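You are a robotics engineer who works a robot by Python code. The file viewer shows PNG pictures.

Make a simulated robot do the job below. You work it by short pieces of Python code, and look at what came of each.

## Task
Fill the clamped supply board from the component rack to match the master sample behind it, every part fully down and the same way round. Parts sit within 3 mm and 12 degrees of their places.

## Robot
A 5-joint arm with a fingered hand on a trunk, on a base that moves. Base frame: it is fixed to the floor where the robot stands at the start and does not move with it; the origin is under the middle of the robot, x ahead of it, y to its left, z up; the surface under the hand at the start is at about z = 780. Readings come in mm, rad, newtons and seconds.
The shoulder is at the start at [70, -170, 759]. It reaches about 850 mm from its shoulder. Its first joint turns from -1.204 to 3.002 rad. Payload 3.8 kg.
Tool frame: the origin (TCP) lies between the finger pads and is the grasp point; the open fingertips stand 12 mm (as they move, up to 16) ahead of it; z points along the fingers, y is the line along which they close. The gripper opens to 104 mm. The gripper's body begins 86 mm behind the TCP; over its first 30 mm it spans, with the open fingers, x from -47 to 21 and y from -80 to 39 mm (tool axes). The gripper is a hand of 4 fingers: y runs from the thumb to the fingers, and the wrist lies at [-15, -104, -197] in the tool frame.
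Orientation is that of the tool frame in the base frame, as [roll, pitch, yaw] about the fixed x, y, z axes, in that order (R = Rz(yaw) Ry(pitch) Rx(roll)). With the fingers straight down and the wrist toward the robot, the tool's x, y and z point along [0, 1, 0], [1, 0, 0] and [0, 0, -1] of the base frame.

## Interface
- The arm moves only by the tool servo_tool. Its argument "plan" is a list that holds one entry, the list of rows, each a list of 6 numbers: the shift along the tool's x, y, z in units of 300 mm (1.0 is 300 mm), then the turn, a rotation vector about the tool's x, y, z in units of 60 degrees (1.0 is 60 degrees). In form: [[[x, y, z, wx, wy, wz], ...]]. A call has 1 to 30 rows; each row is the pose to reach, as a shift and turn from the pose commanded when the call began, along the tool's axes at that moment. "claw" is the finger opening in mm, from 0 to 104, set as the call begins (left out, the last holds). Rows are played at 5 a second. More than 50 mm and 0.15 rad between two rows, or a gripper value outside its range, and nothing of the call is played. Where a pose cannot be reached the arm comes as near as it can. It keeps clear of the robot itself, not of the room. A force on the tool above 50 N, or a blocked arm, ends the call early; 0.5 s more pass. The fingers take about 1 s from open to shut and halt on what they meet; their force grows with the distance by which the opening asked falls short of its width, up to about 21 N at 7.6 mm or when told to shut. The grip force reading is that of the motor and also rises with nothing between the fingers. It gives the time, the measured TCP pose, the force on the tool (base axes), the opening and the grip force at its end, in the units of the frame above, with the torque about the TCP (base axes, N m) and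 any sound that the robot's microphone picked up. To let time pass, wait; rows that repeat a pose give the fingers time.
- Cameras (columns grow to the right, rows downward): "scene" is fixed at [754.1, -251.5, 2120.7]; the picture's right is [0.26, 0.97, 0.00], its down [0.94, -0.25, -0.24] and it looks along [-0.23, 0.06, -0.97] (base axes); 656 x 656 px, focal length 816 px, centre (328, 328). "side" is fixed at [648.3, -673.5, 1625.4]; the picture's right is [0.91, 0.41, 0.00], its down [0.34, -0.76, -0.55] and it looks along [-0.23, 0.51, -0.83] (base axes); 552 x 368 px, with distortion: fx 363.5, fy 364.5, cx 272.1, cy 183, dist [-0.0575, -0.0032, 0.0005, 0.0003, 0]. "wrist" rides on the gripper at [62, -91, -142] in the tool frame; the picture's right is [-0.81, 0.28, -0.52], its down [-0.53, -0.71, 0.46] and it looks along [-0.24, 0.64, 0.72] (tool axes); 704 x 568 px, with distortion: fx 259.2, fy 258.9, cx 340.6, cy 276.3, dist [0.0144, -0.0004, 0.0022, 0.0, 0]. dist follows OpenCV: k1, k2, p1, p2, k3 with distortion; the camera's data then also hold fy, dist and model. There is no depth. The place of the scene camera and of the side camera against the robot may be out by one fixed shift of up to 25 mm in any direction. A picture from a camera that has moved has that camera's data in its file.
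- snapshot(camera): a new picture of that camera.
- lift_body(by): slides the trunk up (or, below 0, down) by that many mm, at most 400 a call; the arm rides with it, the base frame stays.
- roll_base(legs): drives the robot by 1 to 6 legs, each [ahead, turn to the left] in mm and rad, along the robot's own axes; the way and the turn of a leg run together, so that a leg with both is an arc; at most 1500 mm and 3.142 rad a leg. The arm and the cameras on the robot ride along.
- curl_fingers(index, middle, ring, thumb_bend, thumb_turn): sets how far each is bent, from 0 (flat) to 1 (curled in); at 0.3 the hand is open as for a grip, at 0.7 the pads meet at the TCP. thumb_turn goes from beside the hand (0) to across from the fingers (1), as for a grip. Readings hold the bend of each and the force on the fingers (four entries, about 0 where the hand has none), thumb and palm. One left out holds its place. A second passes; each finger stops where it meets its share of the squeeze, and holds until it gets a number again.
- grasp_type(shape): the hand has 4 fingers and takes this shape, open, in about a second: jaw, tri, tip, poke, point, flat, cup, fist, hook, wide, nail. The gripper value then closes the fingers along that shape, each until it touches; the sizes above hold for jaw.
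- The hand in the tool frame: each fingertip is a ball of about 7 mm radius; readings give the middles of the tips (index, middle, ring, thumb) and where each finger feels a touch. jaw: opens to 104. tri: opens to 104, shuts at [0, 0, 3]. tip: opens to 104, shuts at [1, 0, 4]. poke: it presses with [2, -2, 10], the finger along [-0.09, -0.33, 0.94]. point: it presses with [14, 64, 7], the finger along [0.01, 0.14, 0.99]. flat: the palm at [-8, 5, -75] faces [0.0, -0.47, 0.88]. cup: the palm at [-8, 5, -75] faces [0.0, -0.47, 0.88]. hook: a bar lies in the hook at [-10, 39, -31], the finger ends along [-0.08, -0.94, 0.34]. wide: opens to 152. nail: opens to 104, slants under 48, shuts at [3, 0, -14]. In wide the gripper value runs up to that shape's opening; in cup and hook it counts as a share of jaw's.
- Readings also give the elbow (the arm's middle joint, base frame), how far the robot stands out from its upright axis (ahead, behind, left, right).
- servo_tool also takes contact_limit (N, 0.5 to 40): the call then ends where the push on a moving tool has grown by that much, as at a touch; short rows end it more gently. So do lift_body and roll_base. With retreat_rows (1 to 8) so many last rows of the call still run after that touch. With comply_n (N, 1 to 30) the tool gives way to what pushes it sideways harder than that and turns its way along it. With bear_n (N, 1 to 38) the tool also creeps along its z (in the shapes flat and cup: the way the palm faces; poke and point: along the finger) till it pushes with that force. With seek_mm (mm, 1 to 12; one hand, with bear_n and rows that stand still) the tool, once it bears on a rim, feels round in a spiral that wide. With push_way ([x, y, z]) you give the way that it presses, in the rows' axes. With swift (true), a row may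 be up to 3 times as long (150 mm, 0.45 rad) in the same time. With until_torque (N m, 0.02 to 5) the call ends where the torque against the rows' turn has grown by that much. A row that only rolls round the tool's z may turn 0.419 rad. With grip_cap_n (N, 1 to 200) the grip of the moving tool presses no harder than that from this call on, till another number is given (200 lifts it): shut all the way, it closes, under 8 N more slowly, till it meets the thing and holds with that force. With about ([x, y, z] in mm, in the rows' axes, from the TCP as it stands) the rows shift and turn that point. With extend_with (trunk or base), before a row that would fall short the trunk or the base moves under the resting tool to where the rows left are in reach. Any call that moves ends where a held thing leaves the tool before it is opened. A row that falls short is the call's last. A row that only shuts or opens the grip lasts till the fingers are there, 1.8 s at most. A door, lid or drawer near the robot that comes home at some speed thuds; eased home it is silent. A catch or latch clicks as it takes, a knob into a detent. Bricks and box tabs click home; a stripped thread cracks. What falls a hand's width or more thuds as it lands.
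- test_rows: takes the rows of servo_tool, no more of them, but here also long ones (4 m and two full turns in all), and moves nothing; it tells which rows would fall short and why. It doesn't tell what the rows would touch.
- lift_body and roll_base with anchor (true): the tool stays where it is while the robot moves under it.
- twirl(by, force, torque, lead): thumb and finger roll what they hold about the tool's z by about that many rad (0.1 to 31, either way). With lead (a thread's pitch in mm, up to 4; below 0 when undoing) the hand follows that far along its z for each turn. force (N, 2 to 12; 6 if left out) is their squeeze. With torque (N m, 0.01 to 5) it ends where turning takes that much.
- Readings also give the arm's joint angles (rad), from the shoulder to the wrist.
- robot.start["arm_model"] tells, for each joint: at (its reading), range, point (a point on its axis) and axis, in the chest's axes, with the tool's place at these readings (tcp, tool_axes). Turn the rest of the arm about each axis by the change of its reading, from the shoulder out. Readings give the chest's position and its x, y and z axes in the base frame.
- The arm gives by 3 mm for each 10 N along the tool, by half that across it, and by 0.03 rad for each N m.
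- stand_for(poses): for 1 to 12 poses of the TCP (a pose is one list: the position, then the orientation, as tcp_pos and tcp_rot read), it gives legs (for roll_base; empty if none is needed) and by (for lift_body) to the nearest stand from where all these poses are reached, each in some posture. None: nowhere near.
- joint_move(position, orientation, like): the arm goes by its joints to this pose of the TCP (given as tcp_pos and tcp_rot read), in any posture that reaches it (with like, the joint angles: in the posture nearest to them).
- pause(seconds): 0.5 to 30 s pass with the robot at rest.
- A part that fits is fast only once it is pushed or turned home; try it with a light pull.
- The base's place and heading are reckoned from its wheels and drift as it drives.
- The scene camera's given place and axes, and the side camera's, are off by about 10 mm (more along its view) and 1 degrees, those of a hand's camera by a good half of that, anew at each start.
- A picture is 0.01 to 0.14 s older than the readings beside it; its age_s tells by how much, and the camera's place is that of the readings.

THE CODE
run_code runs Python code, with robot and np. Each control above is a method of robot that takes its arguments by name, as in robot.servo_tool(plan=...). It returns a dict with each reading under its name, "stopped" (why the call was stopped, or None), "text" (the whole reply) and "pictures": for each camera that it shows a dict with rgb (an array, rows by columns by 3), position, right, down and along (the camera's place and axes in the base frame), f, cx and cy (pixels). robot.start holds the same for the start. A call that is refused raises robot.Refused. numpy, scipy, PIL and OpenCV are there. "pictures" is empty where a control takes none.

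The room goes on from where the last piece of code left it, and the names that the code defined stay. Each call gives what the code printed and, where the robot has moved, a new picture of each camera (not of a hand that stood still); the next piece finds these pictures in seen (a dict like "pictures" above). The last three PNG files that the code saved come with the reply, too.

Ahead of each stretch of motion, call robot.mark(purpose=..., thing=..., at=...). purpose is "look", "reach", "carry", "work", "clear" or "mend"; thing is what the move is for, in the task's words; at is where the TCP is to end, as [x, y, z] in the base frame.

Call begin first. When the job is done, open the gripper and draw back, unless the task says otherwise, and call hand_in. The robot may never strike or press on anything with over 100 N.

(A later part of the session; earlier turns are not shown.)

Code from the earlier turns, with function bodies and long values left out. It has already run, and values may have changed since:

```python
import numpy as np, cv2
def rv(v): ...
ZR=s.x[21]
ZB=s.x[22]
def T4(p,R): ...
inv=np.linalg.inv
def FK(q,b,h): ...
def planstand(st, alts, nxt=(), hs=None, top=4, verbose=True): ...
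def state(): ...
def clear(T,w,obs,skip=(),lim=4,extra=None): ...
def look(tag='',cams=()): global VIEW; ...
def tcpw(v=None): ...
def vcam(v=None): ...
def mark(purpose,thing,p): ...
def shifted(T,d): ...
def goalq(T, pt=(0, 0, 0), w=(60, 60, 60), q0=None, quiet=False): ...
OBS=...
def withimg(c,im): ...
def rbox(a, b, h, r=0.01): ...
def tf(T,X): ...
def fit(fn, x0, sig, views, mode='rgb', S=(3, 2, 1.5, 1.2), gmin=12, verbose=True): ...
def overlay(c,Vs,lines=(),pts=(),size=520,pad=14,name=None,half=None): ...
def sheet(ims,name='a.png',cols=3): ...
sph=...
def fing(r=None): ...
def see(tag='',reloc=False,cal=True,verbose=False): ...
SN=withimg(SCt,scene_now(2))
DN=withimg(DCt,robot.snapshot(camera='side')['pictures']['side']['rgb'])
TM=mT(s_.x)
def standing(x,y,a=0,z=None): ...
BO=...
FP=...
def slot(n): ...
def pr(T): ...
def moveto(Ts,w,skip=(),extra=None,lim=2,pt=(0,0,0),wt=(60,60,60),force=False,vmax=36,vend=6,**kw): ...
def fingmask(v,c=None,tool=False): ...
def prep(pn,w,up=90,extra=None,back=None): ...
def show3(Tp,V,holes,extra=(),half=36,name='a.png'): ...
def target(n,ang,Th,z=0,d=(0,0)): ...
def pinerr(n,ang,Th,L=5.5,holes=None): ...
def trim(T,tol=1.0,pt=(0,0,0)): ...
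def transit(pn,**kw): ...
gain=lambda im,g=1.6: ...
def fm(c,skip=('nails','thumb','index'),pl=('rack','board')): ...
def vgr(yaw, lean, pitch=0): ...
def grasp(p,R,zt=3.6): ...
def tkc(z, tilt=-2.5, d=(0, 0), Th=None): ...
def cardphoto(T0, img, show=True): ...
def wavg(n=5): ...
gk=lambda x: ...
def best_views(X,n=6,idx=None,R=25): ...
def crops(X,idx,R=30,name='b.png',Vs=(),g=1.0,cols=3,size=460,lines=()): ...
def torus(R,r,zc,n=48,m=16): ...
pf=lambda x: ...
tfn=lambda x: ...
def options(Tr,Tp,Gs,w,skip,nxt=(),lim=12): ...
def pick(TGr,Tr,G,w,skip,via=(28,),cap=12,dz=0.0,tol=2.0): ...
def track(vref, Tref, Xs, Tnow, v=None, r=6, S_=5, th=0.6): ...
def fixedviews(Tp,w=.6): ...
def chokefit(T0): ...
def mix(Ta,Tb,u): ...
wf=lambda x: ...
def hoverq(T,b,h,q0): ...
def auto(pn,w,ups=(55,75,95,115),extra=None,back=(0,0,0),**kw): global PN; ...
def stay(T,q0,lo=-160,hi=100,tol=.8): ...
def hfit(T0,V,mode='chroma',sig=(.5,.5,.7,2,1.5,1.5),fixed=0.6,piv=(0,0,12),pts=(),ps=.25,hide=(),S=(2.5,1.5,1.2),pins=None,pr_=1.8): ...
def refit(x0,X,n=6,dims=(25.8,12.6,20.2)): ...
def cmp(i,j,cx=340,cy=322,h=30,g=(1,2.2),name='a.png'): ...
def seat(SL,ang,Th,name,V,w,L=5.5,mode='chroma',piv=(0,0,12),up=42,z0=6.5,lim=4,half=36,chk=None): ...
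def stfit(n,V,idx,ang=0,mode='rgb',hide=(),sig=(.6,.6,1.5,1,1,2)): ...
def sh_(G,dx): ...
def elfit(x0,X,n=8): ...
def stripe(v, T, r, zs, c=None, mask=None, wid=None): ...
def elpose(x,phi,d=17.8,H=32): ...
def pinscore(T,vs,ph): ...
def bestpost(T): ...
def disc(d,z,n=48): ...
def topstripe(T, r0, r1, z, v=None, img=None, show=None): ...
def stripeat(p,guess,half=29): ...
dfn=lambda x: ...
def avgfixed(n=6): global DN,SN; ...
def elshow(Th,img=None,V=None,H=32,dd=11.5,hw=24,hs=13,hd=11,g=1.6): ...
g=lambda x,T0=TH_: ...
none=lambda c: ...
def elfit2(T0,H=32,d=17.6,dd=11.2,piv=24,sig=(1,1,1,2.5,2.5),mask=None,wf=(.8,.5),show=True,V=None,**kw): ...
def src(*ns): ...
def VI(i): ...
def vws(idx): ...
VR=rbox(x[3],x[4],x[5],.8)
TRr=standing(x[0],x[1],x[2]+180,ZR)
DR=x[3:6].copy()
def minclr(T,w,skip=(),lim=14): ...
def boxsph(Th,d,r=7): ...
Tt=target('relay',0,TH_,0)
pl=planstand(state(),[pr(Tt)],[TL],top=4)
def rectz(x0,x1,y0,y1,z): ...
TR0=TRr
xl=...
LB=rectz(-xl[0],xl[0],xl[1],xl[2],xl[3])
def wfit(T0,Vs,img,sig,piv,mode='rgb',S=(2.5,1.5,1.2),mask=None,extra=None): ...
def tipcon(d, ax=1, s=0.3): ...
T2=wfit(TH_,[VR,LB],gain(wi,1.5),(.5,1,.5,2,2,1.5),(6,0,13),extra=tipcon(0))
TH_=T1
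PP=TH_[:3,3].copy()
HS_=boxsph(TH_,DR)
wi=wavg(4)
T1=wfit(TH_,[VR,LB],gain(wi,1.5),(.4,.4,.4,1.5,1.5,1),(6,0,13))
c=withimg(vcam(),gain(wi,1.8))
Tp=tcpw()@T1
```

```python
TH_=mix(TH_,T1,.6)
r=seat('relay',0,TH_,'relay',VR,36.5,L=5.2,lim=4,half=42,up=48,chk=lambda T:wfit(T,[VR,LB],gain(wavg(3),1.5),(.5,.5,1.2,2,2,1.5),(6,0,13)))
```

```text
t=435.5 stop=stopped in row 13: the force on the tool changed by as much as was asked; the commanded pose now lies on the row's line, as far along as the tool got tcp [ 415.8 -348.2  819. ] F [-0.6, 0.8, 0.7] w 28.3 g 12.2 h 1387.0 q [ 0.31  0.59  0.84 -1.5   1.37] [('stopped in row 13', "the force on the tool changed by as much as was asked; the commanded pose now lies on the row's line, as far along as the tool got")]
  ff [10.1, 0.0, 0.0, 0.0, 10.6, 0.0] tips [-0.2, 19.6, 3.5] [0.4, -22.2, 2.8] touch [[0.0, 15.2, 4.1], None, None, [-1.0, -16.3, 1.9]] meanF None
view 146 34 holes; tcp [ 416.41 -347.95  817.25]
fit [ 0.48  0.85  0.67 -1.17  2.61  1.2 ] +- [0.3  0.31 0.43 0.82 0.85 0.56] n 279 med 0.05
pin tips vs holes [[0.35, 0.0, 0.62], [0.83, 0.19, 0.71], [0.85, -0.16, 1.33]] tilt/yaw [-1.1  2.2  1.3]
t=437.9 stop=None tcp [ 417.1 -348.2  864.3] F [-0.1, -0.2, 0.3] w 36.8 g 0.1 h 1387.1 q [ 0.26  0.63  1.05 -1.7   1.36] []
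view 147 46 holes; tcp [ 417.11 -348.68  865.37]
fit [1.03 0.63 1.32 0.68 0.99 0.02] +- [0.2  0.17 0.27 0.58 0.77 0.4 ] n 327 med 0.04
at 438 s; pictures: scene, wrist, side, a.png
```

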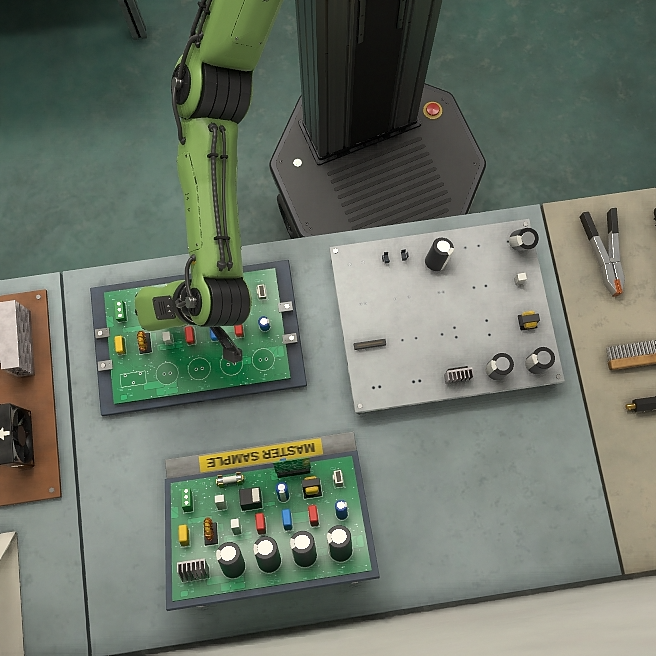

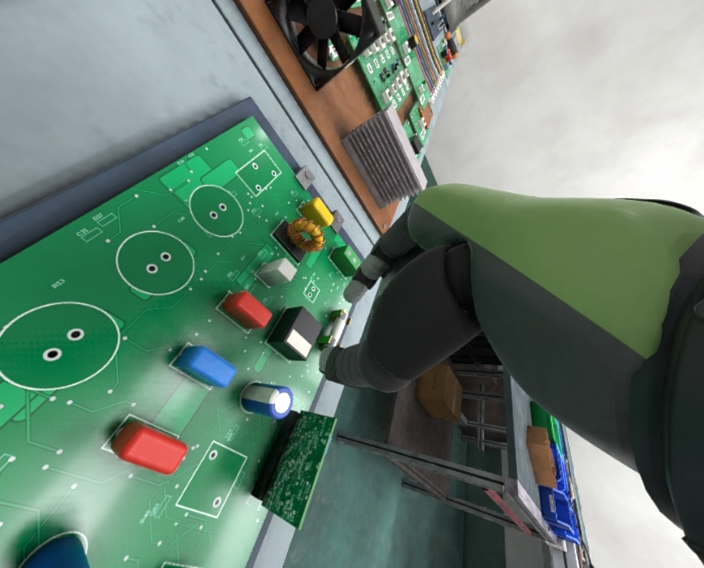

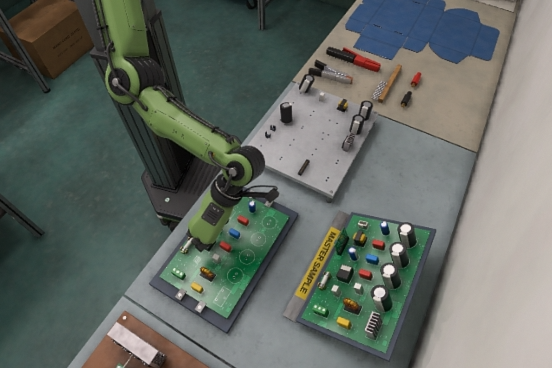

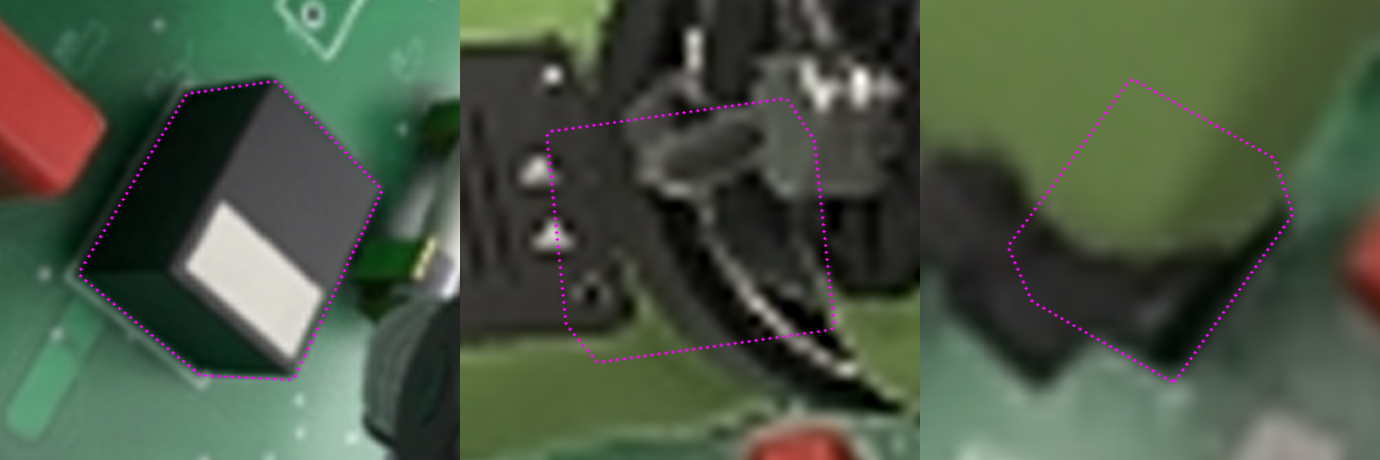

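```python
X=np.array([513,213,ZR+15]); idx=best_views(X,6); print(idx)
crops(X,idx,R=28,g=1.5,name='a.png')
Xm=tf(TM@standing(*slot('trafo'),0,0),[0,0,15])[0]; idm=best_views(Xm,6); print(idm)
crops(Xm,idm,R=30,g=1.6,name='b.png')
print(OBS['trafo'],slot('trafo'))
```

```text
[95, 61, 62, 0, 46, 129]
[128, 124, 103, 132, 79, 119]
('b', array([[  1.   ,  -0.   ,   0.   , 513.   ],
       [  0.   ,   1.   ,   0.   , 213.   ],
       [  0.   ,   0.   ,   1.   , 826.782],
       [  0.   ,   0.   ,   0.   ,   1.   ]]), array([27., 28., 30.])) [ 404.311 -252.1  ]
at 438 s; pictures: a.png, b.png
```

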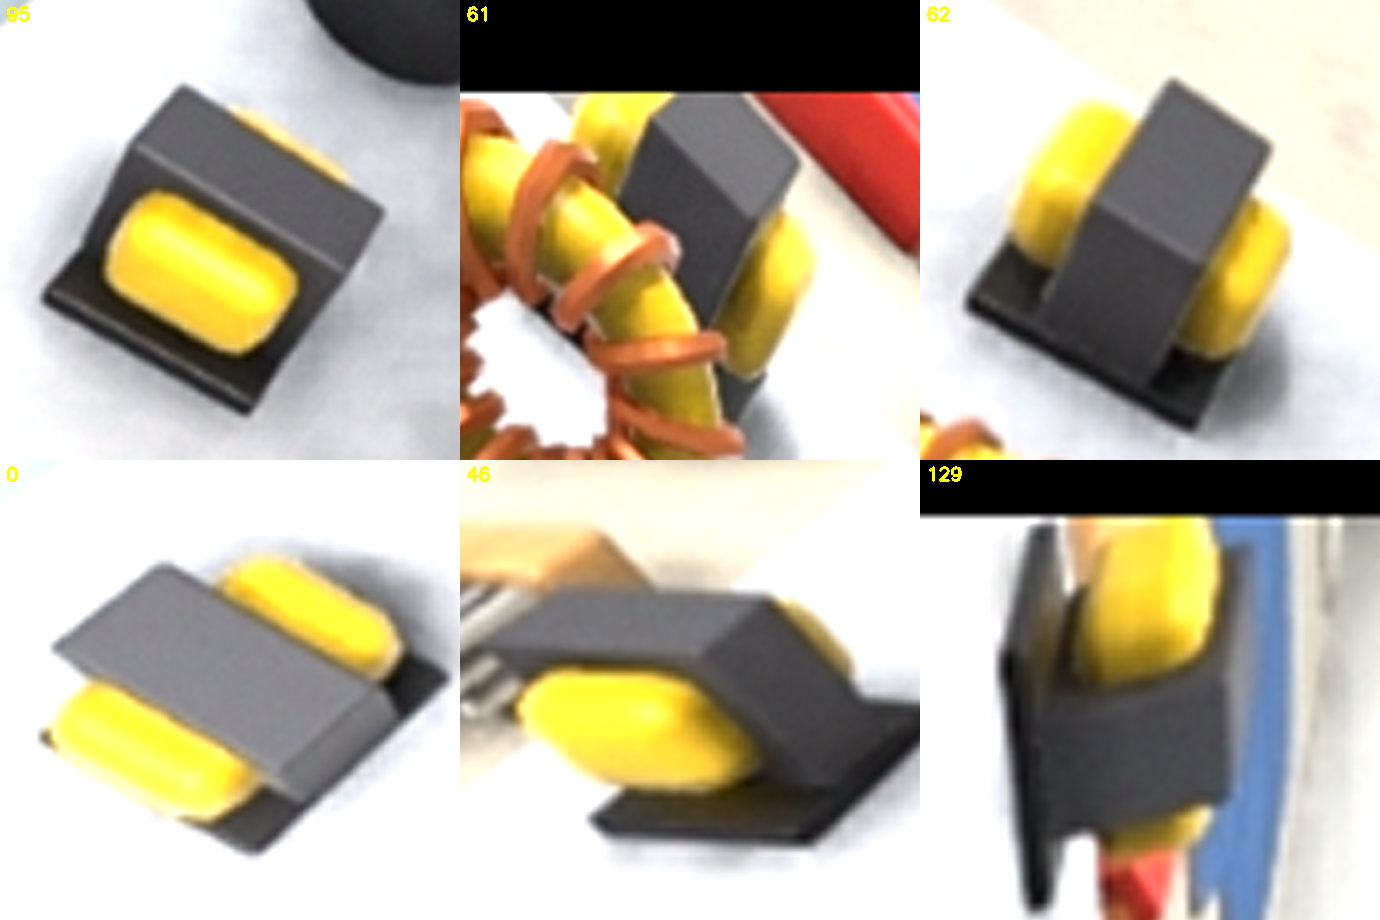

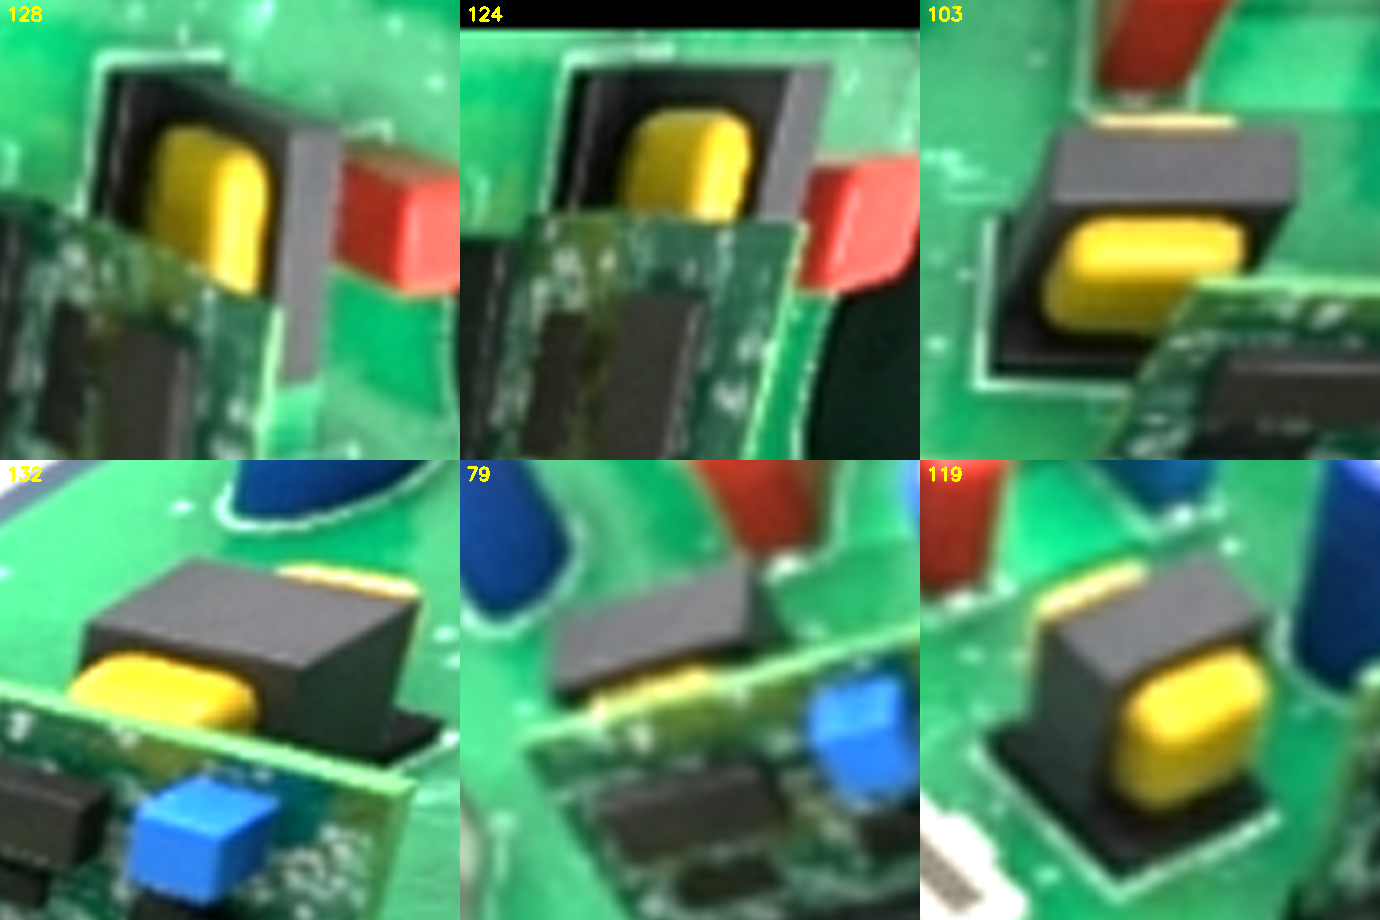

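```python
def trafoV(x):
    return [rbox(x[0],x[1],x[2],.3),rbox(x[3],x[4],x[5],.3)]
def sbox(a,b,h,r,z0):
    # box rounded on all edges
    o=np.array([[sx*(a/2-r),sy*(b/2-r),z0+h/2+sz*(h/2-r)] for sx in(-1,1) for sy in(-1,1) for sz in(-1,1)]); return (o[:,None]+r*sph[None,::2]).reshape(-1,3)
idx=[95,62,0,46,94,96,134,136]
vs=vws(idx)
x=fit(lambda x:[tf(standing(x[0],x[1],x[2],ZR),v) for v in (rbox(x[3],x[4],x[5],.3),rbox(x[6],x[4],x[7],.3))],[514.2,213,0,12,28,29,26,2.5],[2,2,3,2,2,2,2,1],vs,S=(4,3,2,1.5))
TTr=standing(x[0],x[1],x[2],ZR); xt=x.copy()
y=fit(lambda y:[tf(TTr,sbox(y[0],y[1],y[2],4,y[3]))],[26,21,16,8],[2,2,2,2],vs,mode='chroma',S=(4,3,2,1.5))
VT=[rbox(x[3],x[4],x[5],.3),rbox(x[6],x[4],x[7],.3),sbox(y[0],y[1],y[2],4,y[3])]
crops([514,213,ZR+15],[95,62,0,46,94,136],R=28,Vs=[tf(TTr,v) for v in VT],g=1.4,name='a.png')
```

```text
fit [513.65 212.88   0.18  11.92  27.48  25.66  24.97   3.46] +- [0.02 0.02 0.09 0.06 0.04 0.04 0.05 0.1 ] n 955 med 0.08
fit [25.34 19.24 14.69  7.93] +- [0.06 0.06 0.1  0.06] n 585 med 0.12
at 438 s; pictures: a.png
```

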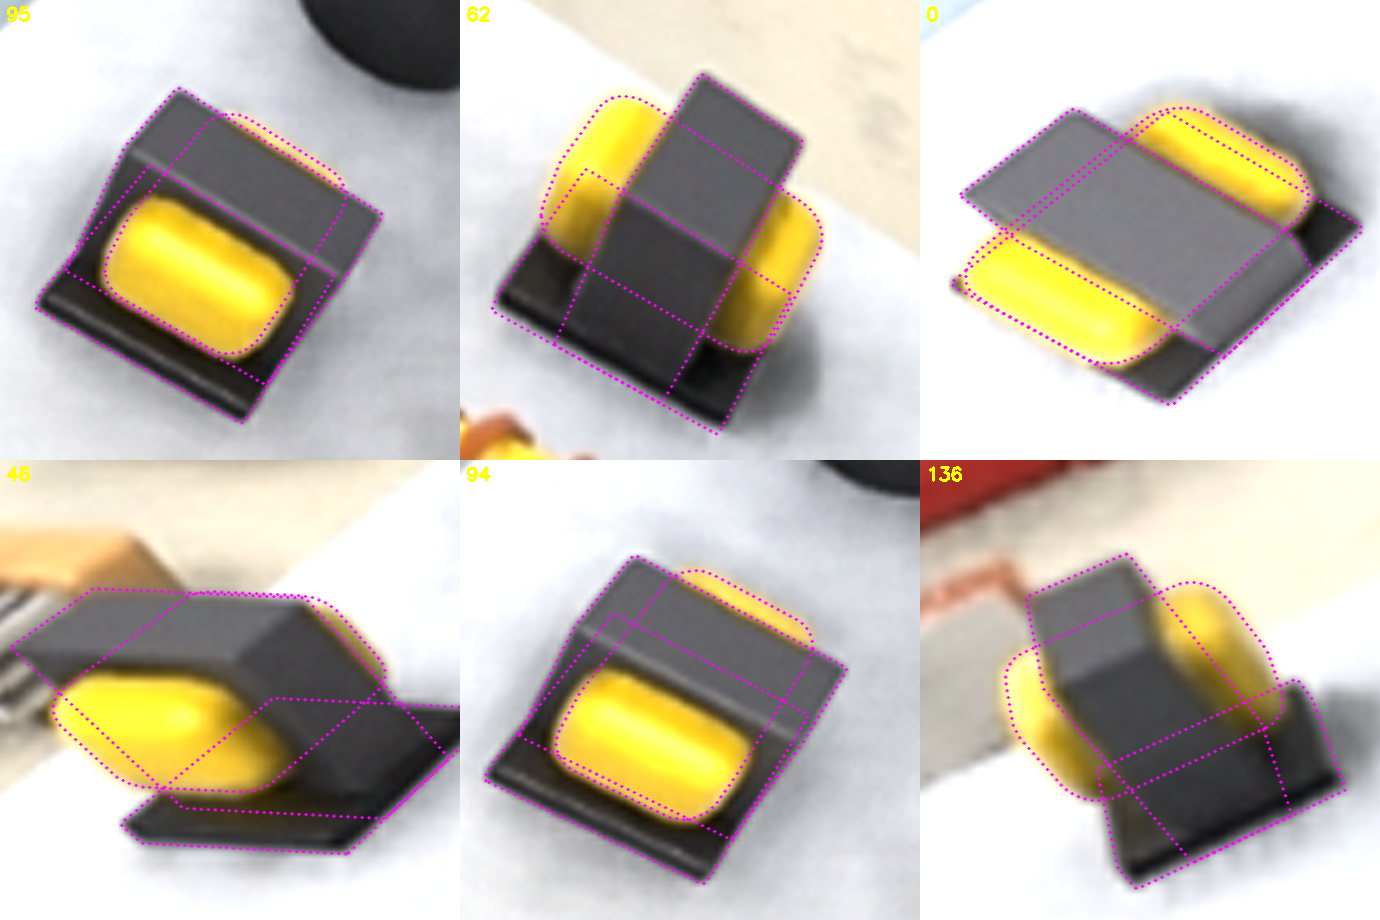

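```python
DT=np.array([25.3,27.5,25.7]); OBS['trafo']=('b',TTr,DT); BO['trafo']=('b',standing(*slot('trafo'),0,ZB),DT)
Tm=TM@standing(*slot('trafo'),0,0)
crops(tf(Tm,[0,0,14])[0],[103,119,132],R=30,Vs=[tf(Tm,v) for v in VT],g=1.4,name='a.png')
for a in (0,180):
  TTp=standing(*slot('trafo'),a,ZB)
  for y in (90,270):
    rows=[]
    for l in (-30,-20,-10,0,10,20,30):
        for p in (-8,0,8):
            G=grasp([0,0,19.5],vgr(y,l,p))
            a_=minclr(TTp@G,27.5+5.5,('trafo',)); b=minclr(TTr@G,27.5+9,('trafo',)); rows.append((min(a_[0],b[0]),l,p,a_,b))
    rows.sort(key=lambda r:-r[0]); print('ang',a,'yaw',y)
    for r in rows[:6]: print('  ',r)
```

```text
ang 0 yaw 90
   (2.3, 30, -8, (2.3, 'index', 'B_conn'), (14, '', ''))
   (2.1, 20, -8, (2.1, 'thumb', 'B_el1'), (14, '', ''))
   (1.6, 10, -8, (1.6, 'thumb', 'B_el1'), (14, '', ''))
   (1.2, 0, -8, (1.2, 'thumb', 'B_el1'), (14, '', ''))
   (0.8, -10, -8, (0.8, 'thumb', 'B_el1'), (14, '', ''))
   (0.3, -20, -8, (0.3, 'thumb', 'B_el1'), (6.3, 'ring', 'capA'))
ang 0 yaw 270
   (2.0, -10, 8, (2.0, 'thumb', 'B_conn'), (14, '', ''))
   (1.9, 0, 8, (1.9, 'index', 'B_el1'), (14, '', ''))
   (1.5, 10, 8, (1.5, 'index', 'B_el1'), (14, '', ''))
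   (1.2, 20, 8, (1.2, 'index', 'B_el1'), (14, '', ''))
   (1.0, 30, 8, (1.0, 'index', 'B_el1'), (14, '', ''))
   (-0.8, -10, 0, (-0.8, 'index', 'B_el1'), (14, '', ''))
ang 180 yaw 90
   (2.0, -10, 8, (2.0, 'thumb', 'B_conn'), (13.2, 'ring', 'capA'))
   (1.9, 0, 8, (1.9, 'index', 'B_el1'), (14, '', ''))
   (1.5, 10, 8, (1.5, 'index', 'B_el1'), (14, '', ''))
   (1.2, 20, 8, (1.2, 'index', 'B_el1'), (14, '', ''))
   (1.0, 30, 8, (1.0, 'index', 'B_el1'), (14, '', ''))
   (-0.8, -10, 0, (-0.8, 'index', 'B_el1'), (14, '', ''))
ang 180 yaw 270
   (2.3, 30, -8, (2.3, 'index', 'B_conn'), (14, '', ''))
   (2.1, 20, -8, (2.1, 'thumb', 'B_el1'), (14, '', ''))
   (1.6, 10, -8, (1.6, 'thumb', 'B_el1'), (14, '', ''))
   (1.2, 0, -8, (1.2, 'thumb', 'B_el1'), (14, '', ''))
   (0.8, -10, -8, (0.8, 'thumb', 'B_el1'), (14, '', ''))
   (0.3, -20, -8, (0.3, 'thumb', 'B_el1'), (14, '', ''))
at 438 s; pictures: a.png
```

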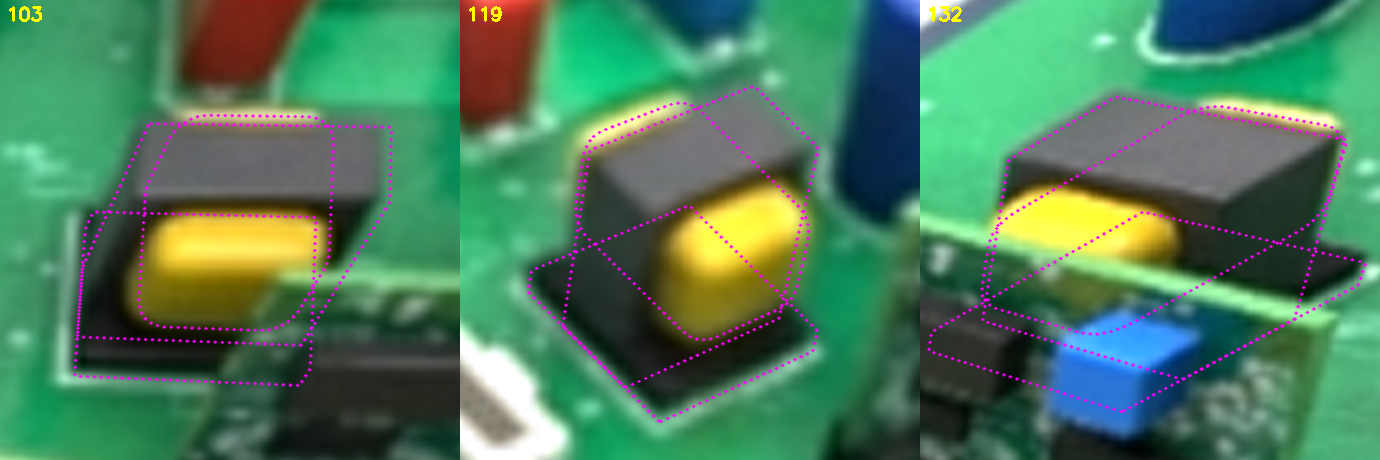

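```python
WL=[pr(standing(443.5,212.5,0,ZR)@grasp([0,0,19],vgr(y,l))) for y in (0,90,180,270) for l in (-15,0,15)]
allr=[]
for a in (0,180):
  TTp=standing(*slot('trafo'),a,ZB); Gs=[]
  for y in (90,270):
    for l in (-20,-10,0,10,20,30):
        best=None
        for p in (-8,-5,5,8):
          for o in (-2,0,2):
            G=grasp([o,0,23.2-20.7*np.tan(np.radians(abs(p)))],vgr(y,l,p))
            a_=minclr(TTp@G,31,('trafo',)); b=minclr(TTr@G,36.5,('trafo',)); m=min(a_[0],b[0])
            if best is None or m>best[0]: best=(m,(a,y,l,p,o),G)
        if best[0]>3.0: Gs.append((best[1],best[2]))
  allr+=options(TTr,TTp,Gs,31,('trafo',),nxt=[WL])
```

```text
(0, 90, 10, -8, -2) c=17.06 leg -0,74 h 1427 [-0.98  1.05  1.33  0.09  0.92] [] [(3.3, 'thumb', 'B_el1'), (3.9, 'index', 'B_conn'), (8.6, 'nails', 'B_el1')]
(0, 90, 20, -8, -2) c=13.25 leg -0,69 h 1427 [-0.87  1.    1.47 -0.15  0.67] [] [(3.8, 'index', 'B_conn'), (3.9, 'thumb', 'B_el1'), (8.5, 'nails', 'B_el1')]
(0, 90, 30, -5, -2) c=10.34 leg 32,56 h 1427 [-0.66  0.81  1.6  -0.31  0.17] [] [(3.9, 'thumb', 'B_el1'), (5.0, 'index', 'B_conn'), (5.8, 'thumb', 'B_card')]
(0, 270, -10, 8, -2) c=9.07 leg -70,62 h 1387 [ 0.33  0.59  0.84 -1.84  2.55] [] [(3.3, 'thumb', 'B_conn'), (3.9, 'index', 'B_el1'), (4.8, 'ring', 'B_card')]
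(0, 270, 0, 8, -2) c=8.63 leg 0,55 h 1427 [ 0.32  0.49  0.82 -1.84  2.46] [] [(3.3, 'index', 'B_el1'), (3.4, 'thumb', 'B_conn'), (8.7, 'nails', 'B_el1')]
(180, 90, -10, 8, 0) c=14.80 leg -72,38 h 1027 [-0.59  2.1   1.44  0.81  1.78] [] [(3.3, 'thumb', 'B_conn'), (3.4, 'index', 'B_el1'), (4.8, 'ring', 'B_card')]
(180, 90, 0, 8, 2) c=15.04 leg -101,38 h 1027 [-0.59  2.14  1.47  0.64  1.71] [] [(3.3, 'index', 'B_el1'), (3.4, 'thumb', 'B_conn'), (8.7, 'nails', 'B_el1')]
(180, 270, 10, -8, 2) c=16.70 leg 0,39 h 1427 [ 0.53  0.34  0.72 -1.72  2.19] [] [(3.3, 'thumb', 'B_el1'), (3.9, 'index', 'B_conn'), (8.6, 'nails', 'B_el1')]
(180, 270, 20, -8, 2) c=13.45 leg 50,34 h 1427 [ 0.53  0.27  0.73 -1.83  2.07] [] [(3.8, 'index', 'B_conn'), (3.9, 'thumb', 'B_el1'), (8.5, 'nails', 'B_el1')]
no single-leg stand
at 438 s; pictures: none, as the robot has not moved
```

```python
print([np.round(j['range'],2) for j in robot.start['arm_model']['joints']] if isinstance(robot.start['arm_model'],dict) and 'joints' in robot.start['arm_model'] else robot.start['arm_model'])
allr.sort(key=lambda r:r[0]); c_,lab,GT,pn=allr[0]; print(lab,pn['st'].round(2),GT.round(2))
TTp=standing(*slot('trafo'),0,ZB); Tt=TTp@GT
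planstand(pn['st'],[pr(Tt)],[WL],top=4)
for z in (0,5,10,20,30): print(z,fm(clear(shifted(Tt,[0,0,z]),31,OBS,lim=9)),fm(clear(shifted(Tt,[0,0,z]),25,OBS,lim=9)))
for up in (55,75,95): prep(pn,37,up=up,back=[0,0,20])
```

```text
{'at': [2.21639, -0.27733, 0.0, 0.30351, 0.0, -1.87396, 0.27716], 'range': [[-1.15192, 2.96706], [-0.40143, 2.56563], [0.0, 0.0], [0.03491, 2.51327], [0.0, 0.0], [-2.00713, 2.00713], [-3.00197, 3.00197]], 'point': [[70.0, -100.4, 0.1], [70.0, -169.5, 0.1], [148.2, -141.6, 59.0], [313.0, -76.6, 220.2], [387.0, -50.5, 274.5], [493.6, -0.1, 427.0], [526.7, -0.1, 383.1]], 'axis': [[0.0, -1.0, 0.0001], [0.6017, -0.0001, -0.7987], [0.0, 0.0, 0.0], [0.2186, -0.9618, 0.1647], [0.0, 0.0, 0.0], [0.2186, -0.9618, 0.1647], [0.6019, 0.0, -0.7986]], 'slides': [False, False, False, False, False, False, False], 'tcp': [598.1, 14.9, 229.7], 'tool_axes': [[-0.0001, 1.0, 0.0], [1.0, 0.0001, 0.0001], [0.0001, 0.0, -1.0]]}
(0, 270, 0, 8, -2) [ -57.29   91.3     1.22 1427.1     0.32    0.49    0.82   -1.84    2.46] [[ 1.   -0.   -0.   -2.  ]
 [-0.   -0.99 -0.14  0.5 ]
 [ 0.    0.14 -0.99 23.86]
 [ 0.    0.    0.    1.  ]]
c=3.72 alt0 leg -210,-20.1 base -163,-89,50 h 1427 q [-0.01  0.57  1.08 -1.64  2.27] k 2.0 kz 1.4 e 0.00 detour 1
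c=4.28 alt0 leg -332,-10.0 base -199,-209,60 h 1427 q [ 0.19  0.55  0.81 -1.64  2.32] k 2.3 kz 1.5 e 0.00 detour 9
c=4.60 alt0 leg -76,-30.1 base -101,30,40 h 1427 q [-0.2   0.61  1.27 -1.57  2.23] k 2.0 kz 1.5 e 0.00 detour 4
c=4.67 alt0 leg -245,-20.1 base -181,-119,50 h 1387 q [ 0.04  0.59  1.18 -1.79  2.24] k 2.0 kz 1.2 e 0.00 detour 4
0 [(3.3, 'index', 'B_el1'), (3.4, 'thumb', 'B_conn'), (8.7, 'nails', 'B_el1')] [(5.4, 'index', 'B_el1'), (5.7, 'thumb', 'B_conn')]
5 [(5.4, 'index', 'B_el1'), (6.7, 'thumb', 'B_conn'), (8.7, 'nails', 'B_el1')] [(7.5, 'index', 'B_el1'), (8.9, 'thumb', 'B_conn')]
10 [(7.3, 'index', 'B_el1'), (8.7, 'nails', 'B_el1')] []
20 [] []
30 [] []
rows 12 dh 40 arm path ({}, (195, 'B_el2')) min sv 0.21 drive ({}, (139, 'capA'), -57) end [512. 213. 905.] []
rows 13 dh 40 arm path ({}, (216, 'B_el2')) min sv 0.23 drive ({}, (156, 'capA'), -57) end [512. 213. 925.] []
rows 12 dh 40 arm path ({}, (221, 'B_el2')) min sv 0.24 drive ({}, (175, 'capA'), -57) end [512. 214. 945.] []
at 438 s; pictures: none, as the robot has not moved
```

```python
TG=TTr@GT
mark('reach','transformer',TG[:3,3])
auto(pn,37,claw=37,back=(0,0,20))
avgfixed(); Vw=[tf(TTr,v) for v in VT]; sheet([overlay(SN,Vw,half=26),overlay(withimg(vcam(),gain(VIEW['c']['rgb'],1.4)),Vw,half=50)],cols=2)
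```

```text
rows 12 dh 40 arm path ({}, (195, 'B_el2')) min sv 0.21 drive ({}, (139, 'capA'), -57) end [512. 213. 905.] []
t=439.0 stop=None tcp [ 416.4 -349.6  905.1] F [0.5, -0.4, 0.3] w 36.8 g 0.1 h 1426.5 q [ 0.26  0.63  1.06 -1.7   1.36] []
t=442.4 stop=None tcp [ 368.8 -307.1  904.8] F [-0.7, -0.1, -1.0] w 37.5 g 0.0 h 1426.5 q [ 0.68  0.55  0.29 -1.91  2.33] []
t=445.4 stop=None tcp [517.4 189.3 904.1] F [-0.4, 0.0, -0.8] w 37.5 g 0.0 h 1426.5 q [ 0.67  0.55  0.32 -1.92  2.33] []
base [-55.6  90.6] 67.16
relocate score 7.9/12 shift [ -0.75 -17.  ] deg -2.0
view 148 9 holes; tcp [513.92 207.7  904.93]
stand [-56.  91.] 69.0 planned [-57.  91.] 69.7
residual [ 0.6  0.2 -0.2]
at 445 s; pictures: scene, wrist, side, a.png
```

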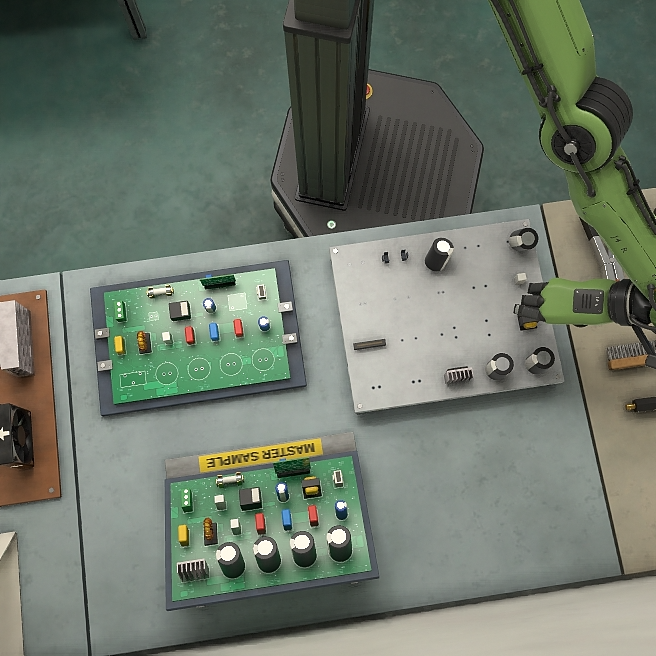

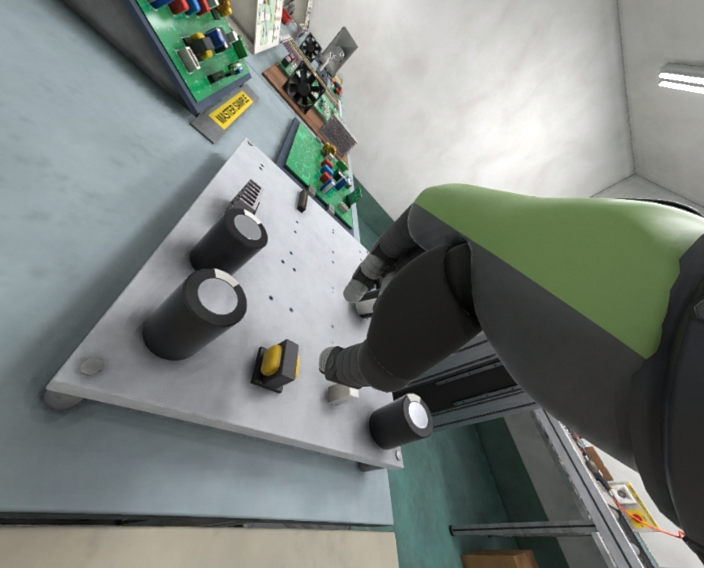

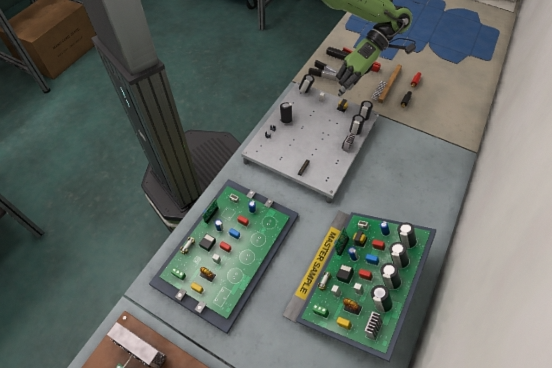

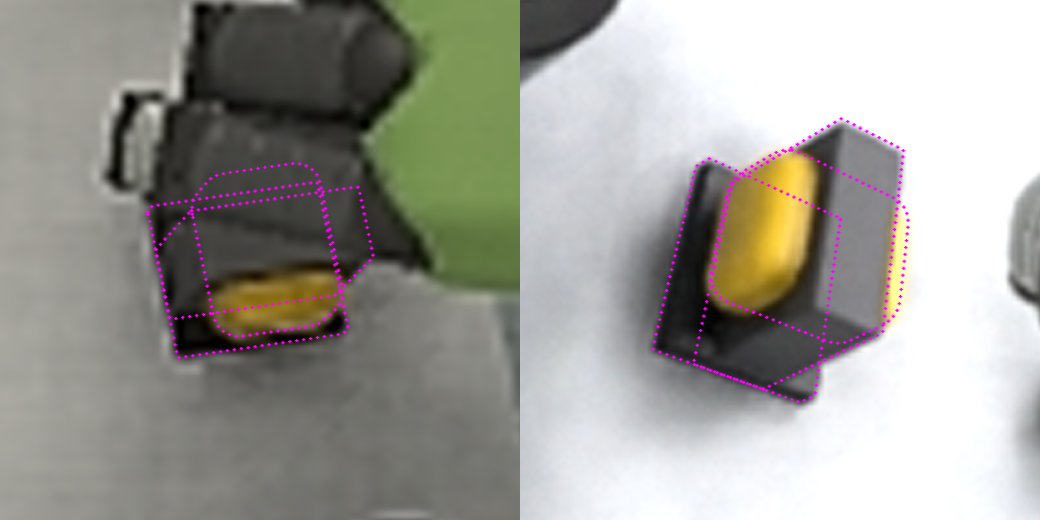

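```python
moveto([shifted(TG,[0,0,34]),shifted(TG,[0,0,17])],37,pt=(0,0,3.6),vmax=14,vend=4)
see('trafo hover'); E=inv(TTr)@tcpw(); print((E[:3,3]-GT[:3,3]).round(2))
pick(TG,TTr,GT,37,skip=('trafo',),via=(8,))
TH_=inv(tcpw())@TTr; avgfixed(); wi=wavg(4)
T1=wfit(TH_,VT,gain(wi,1.3),(.5,.7,.5,1.5,1.5,1.5),(-2,0,20))
sheet([overlay(withimg(vcam(),gain(wi,1.6)),[tf(tcpw()@T1,v) for v in VT],half=40,size=700),overlay(withimg(DN,gain(DN['rgb'],1.5)),[tf(tcpw()@T1,v) for v in VT],half=14,size=700)],cols=2)
```

```text
ori err [-0.5 -0.2  0.2] near {}
t=447.5 stop=None tcp [509.8 212.5 865.4] F [0.1, 0.5, 0.8] w 37.5 g 0.0 h 1425.7 q [ 0.3   0.5   0.92 -1.92  2.45] []
view 149 3 holes; tcp [512.41 212.59 865.93]
[ 0.76 -0.79 15.56]
near {}
goal err [-0. -0.  0.] deg [ 0.5  0.2 -0.2] q [ 0.32  0.48  0.84 -1.85  2.45]
t=449.2 stop=None tcp [511.  213.7 852.3] F [0.7, -0.2, -0.6] w 37.5 g 0.1 h 1425.7 q [ 0.32  0.48  0.84 -1.85  2.45] []
  ff [0.0, 0.0, 0.0, 0.0, 0.1, 0.0] tips [0.2, 26.9, 4.3] [-1.1, -26.0, 3.0] touch None meanF None
view 150 2 holes; tcp [511.25 214.56 851.31]
grasp off [-0.4   1.18  0.94] [ 0.5  0.4 -0.2]
t=451.1 stop=None tcp [511.1 214.1 852.3] F [-0.8, 0.2, 0.0] w 25.1 g 12.3 h 1425.7 q [ 0.32  0.48  0.84 -1.85  2.45] []
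  ff [10.8, 0.1, 0.1, 0.0, 10.8, 0.0] tips [-0.4, 17.4, 4.0] [0.1, -20.6, 3.8] touch [[-0.4, 13.3, 3.6], None, None, [-0.5, -15.4, 3.1]] meanF [-0.19, 0.2, 0.1]
view 151 2 holes; tcp [511.41 214.83 851.42]
tips [[511.0, 197.1, 23.2], [511.5, 234.8, 18.4]]
fit [-0.52  0.72 -0.49 -1.33  0.28 -0.81] +- [0.15 0.28 0.29 1.19 0.45 0.52] n 282 med 0.05
at 451 s; pictures: scene, wrist, side, a.png
```

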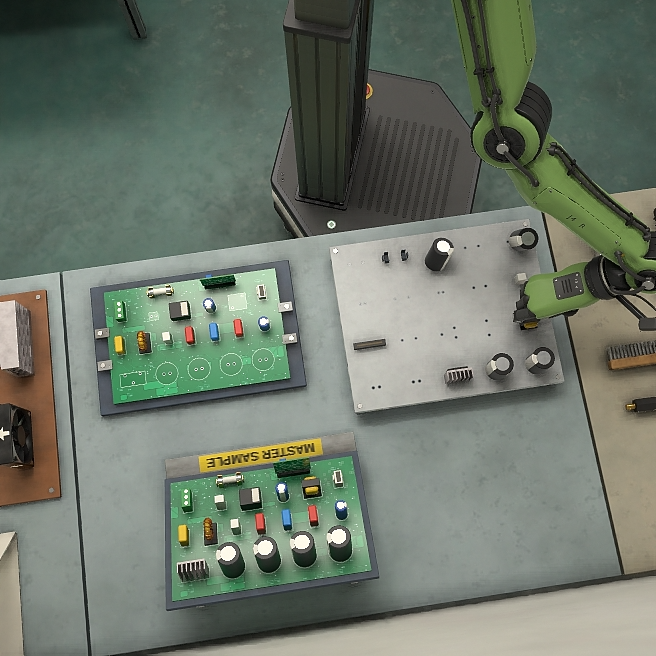

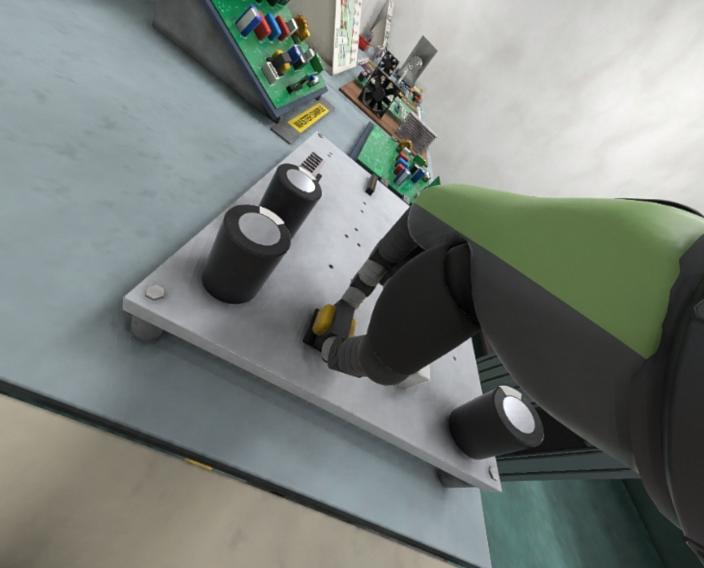

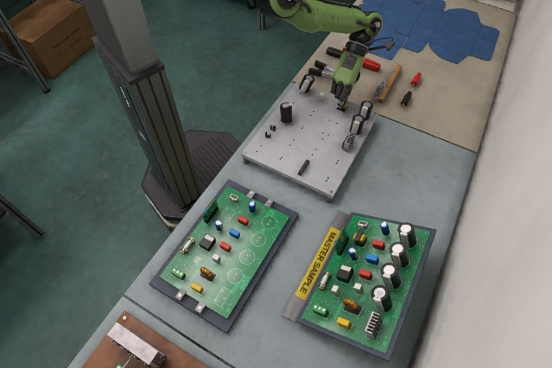

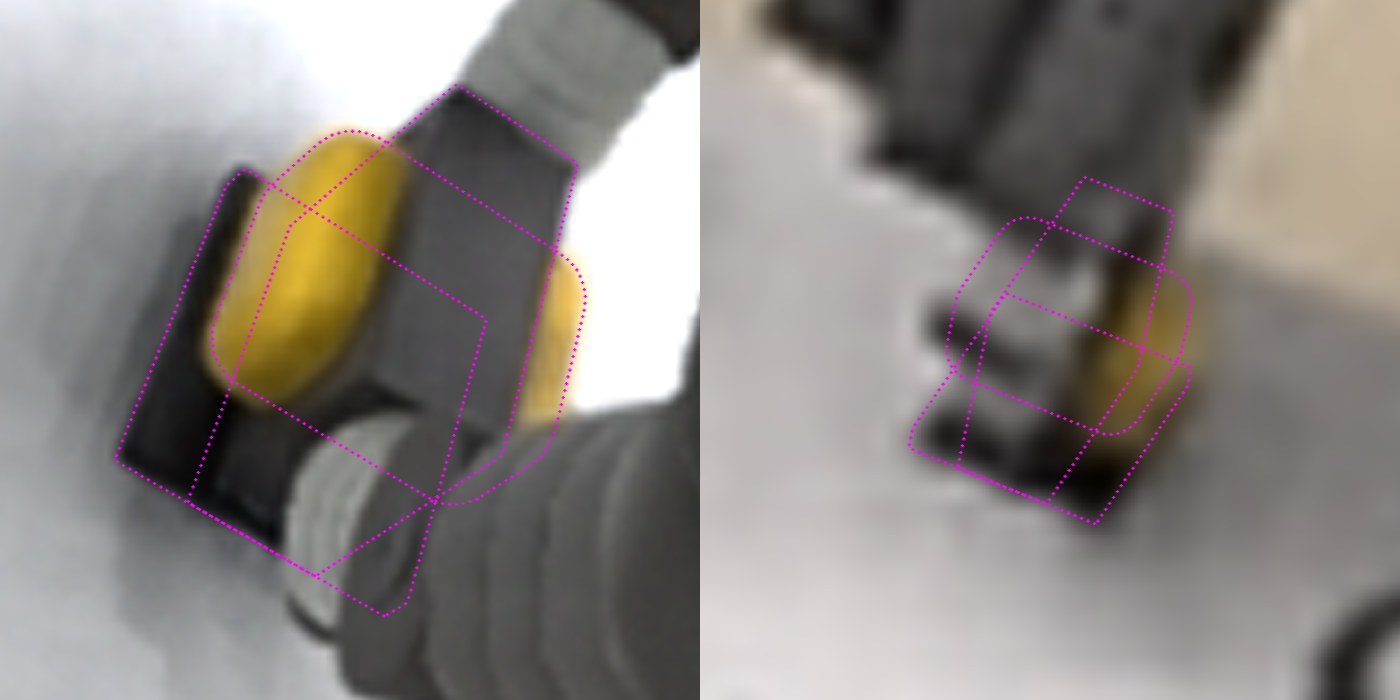

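```python
T2=wfit(T1,VT,gain(wi,1.3),(1,2,1,1.5,1.5,1.5),(-2,0,20),extra=tipcon(.55))
print(tf(inv(T1),VIEW['tips'][[0,3]]).round(2),tf(inv(T2),VIEW['tips'][[0,3]]).round(2)); print((tcpw()@T2)[:3,3])
TH_=T2; OBS.pop('trafo',None); HS_=boxsph(TH_,DT)
Tt=target('trafo',0,TH_,0); print(fm(clear(Tt,31,OBS,lim=9)))
pl=planstand(state(),[pr(Tt)],[WL],top=4)
st=state()
for dz in (10,20,45):
    q=goalq(shifted(tcpw(),[0,0,dz]),quiet=True,w=(30,30,30)); P=np.array([FK(st[4:]+(q-st[4:])*u,st[:3],st[3])[:3,3]-FK(st[4:],st[:3],st[3])[:3,3] for u in (.1,.25,.5,1)]); print(dz,q.round(2),P.round(1).tolist())
prep(pl[0],25,up=65,extra=HS_,back=[0,0,45])
```

```text
fit [ 0.24  0.56  0.42 -1.33  0.44  0.11] +- [0.19 0.36 0.42 0.71 0.46 0.43] n 293 med 0.02
[[ -1.96 -16.62  23.32]
 [ -1.9   21.19  19.42]] [[ -2.26 -17.23  22.5 ]
 [ -2.1   20.65  19.47]]
[513.122 213.21  826.439]
[(2.6, 'index', 'B_el1'), (4.9, 'thumb', 'B_conn'), (8.7, 'nails', 'B_conn')]
c=3.73 alt0 leg -239,-20.1 base -179,-111,49 h 1426 q [ 0.06  0.56  1.05 -1.62  2.23] k 2.0 kz 1.3 e 0.00 detour 3
c=4.31 alt0 leg -113,-30.0 base -122,2,39 h 1426 q [-0.12  0.59  1.25 -1.57  2.18] k 1.9 kz 1.4 e 0.00 detour 0
c=4.70 alt0 leg -356,-10.1 base -213,-227,59 h 1426 q [ 0.25  0.55  0.78 -1.6   2.29] k 2.4 kz 1.5 e 0.00 detour 25
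c=4.73 alt0 leg -272,-20.1 base -196,-139,49 h 1386 q [ 0.11  0.58  1.15 -1.76  2.2 ] k 2.0 kz 1.2 e 0.00 detour 17
10 [ 0.31  0.49  0.89 -1.9   2.45] [[0.0, 0.0, 1.0], [0.0, 0.0, 2.5], [0.1, 0.0, 5.0], [0.0, 0.0, 10.0]]
20 [ 0.29  0.5   0.94 -1.94  2.45] [[0.1, 0.0, 2.0], [0.2, 0.1, 4.9], [0.2, 0.1, 9.9], [0.0, 0.0, 20.0]]
45 [ 0.55  0.52  0.53 -1.98  2.35] [[1.0, -0.3, 3.8], [2.2, -0.5, 9.9], [2.8, -0.8, 20.7], [0.0, 0.0, 45.0]]
rows 13 dh 0 arm path ({('held', 'capB'): (2.1, 8)}, (149, 'capC')) min sv 0.24 drive ({('held', 'capB'): 10.6, ('nails', 'capB'): 18.7, ('index', 'capB'): 19.0}, (136, 'capD'), -57) end [ 402. -252.  890.] []
at 451 s; pictures: none, as the robot has not moved
```

```python
ok=None
for bk,up in ((22,85),(22,95),(22,105),(22,120)):
    if prep(pl[0],25,up=up,extra=HS_,back=[0,0,bk]): ok=(bk,up); break
print(ok); Q=pl[0]['Qr']; st=state(); print(np.array([FK(q,st[:3],st[3])[:3,3]-FK(st[4:],st[:3],st[3])[:3,3] for q in Q]).round(1))
assert ok
assert np.abs(FK(Q[0],st[:3],st[3])[:2,3]-FK(st[4:],st[:3],st[3])[:2,3]).max()<1
mark('carry','transformer',Tt[:3,3]); PN=pl[0]; transit(pl[0]); trim(pl[0]['T']); fing()
avgfixed(); wi=wavg(4); T1=wfit(TH_,VT,gain(wi,1.3),(.5,1,.5,2,2,1.5),(-2,0,20),extra=tipcon(1.0))
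Vw=[tf(tcpw()@T1,v) for v in VT]
sheet([overlay(withimg(vcam(),gain(wi,1.6)),Vw,half=40,size=560),overlay(withimg(SN,gain(SN['rgb'],1.3)),Vw,half=18,size=560),overlay(withimg(DN,gain(DN['rgb'],1.5)),Vw,half=14,size=560)])
```

```text
rows 10 dh 0 arm path ({}, (161, 'capC')) min sv 0.29 drive ({('held', 'capB'): 12.7}, (152, 'capD'), -57) end [ 402. -252.  910.] []
rows 10 dh 0 arm path ({}, (167, 'capC')) min sv 0.29 drive ({('held', 'capB'): 19.4}, (159, 'capD'), -57) end [ 402. -252.  920.] []
rows 10 dh 0 arm path ({}, (173, 'capC')) min sv 0.29 drive ({}, (168, 'capD'), -57) end [ 402. -252.  930.] []
(22, 105)
[[  0.2   0.1   5.5]
 [  3.8   0.8  21.7]
 [ 25.6   5.5  43.3]
 [ 55.1  12.   71.9]
 [ 85.5  16.1  99.4]
 [ 94.2   6.3 111.2]
 [ 68.4 -19.9  95.9]
 [ 46.5 -38.9  84.7]
 [ 32.2 -50.4  80.2]
 [ 26.9 -54.4  79.3]]
t=453.7 stop=None tcp [536.4 159.9 928.5] F [0.5, 0.2, -0.1] w 25.1 g 11.8 h 1425.7 q [-0.15  0.69  1.59 -1.91  2.28] []
t=456.1 stop=None tcp [ 406.9 -243.2  929.7] F [0.4, 0.2, 0.2] w 25.1 g 11.6 h 1426.6 q [-0.15  0.69  1.58 -1.91  2.27] []
base [-173.7 -109.8] 49.75
relocate score 11.1/15 shift [3.5 9.5] deg 0.5
view 152 45 holes; tcp [ 404.67 -251.37  929.37]
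stand [-175. -113.] 49.2 planned [-179. -111.] 48.9
residual [-0.2 -0.1  0. ]
  ff [10.9, 0.0, 0.0, 0.0, 11.0, 0.0] tips [-0.4, 17.4, 4.0] [0.1, -20.6, 3.8] touch [[0.5, 14.1, 3.0], None, None, [-0.5, -13.8, 2.7]] meanF None
fit [ 0.47  0.2   0.14 -3.06  1.68 -0.39] +- [0.17 0.26 0.28 1.02 0.61 0.55] n 290 med 0.04
at 456 s; pictures: scene, wrist, side, a.png
```

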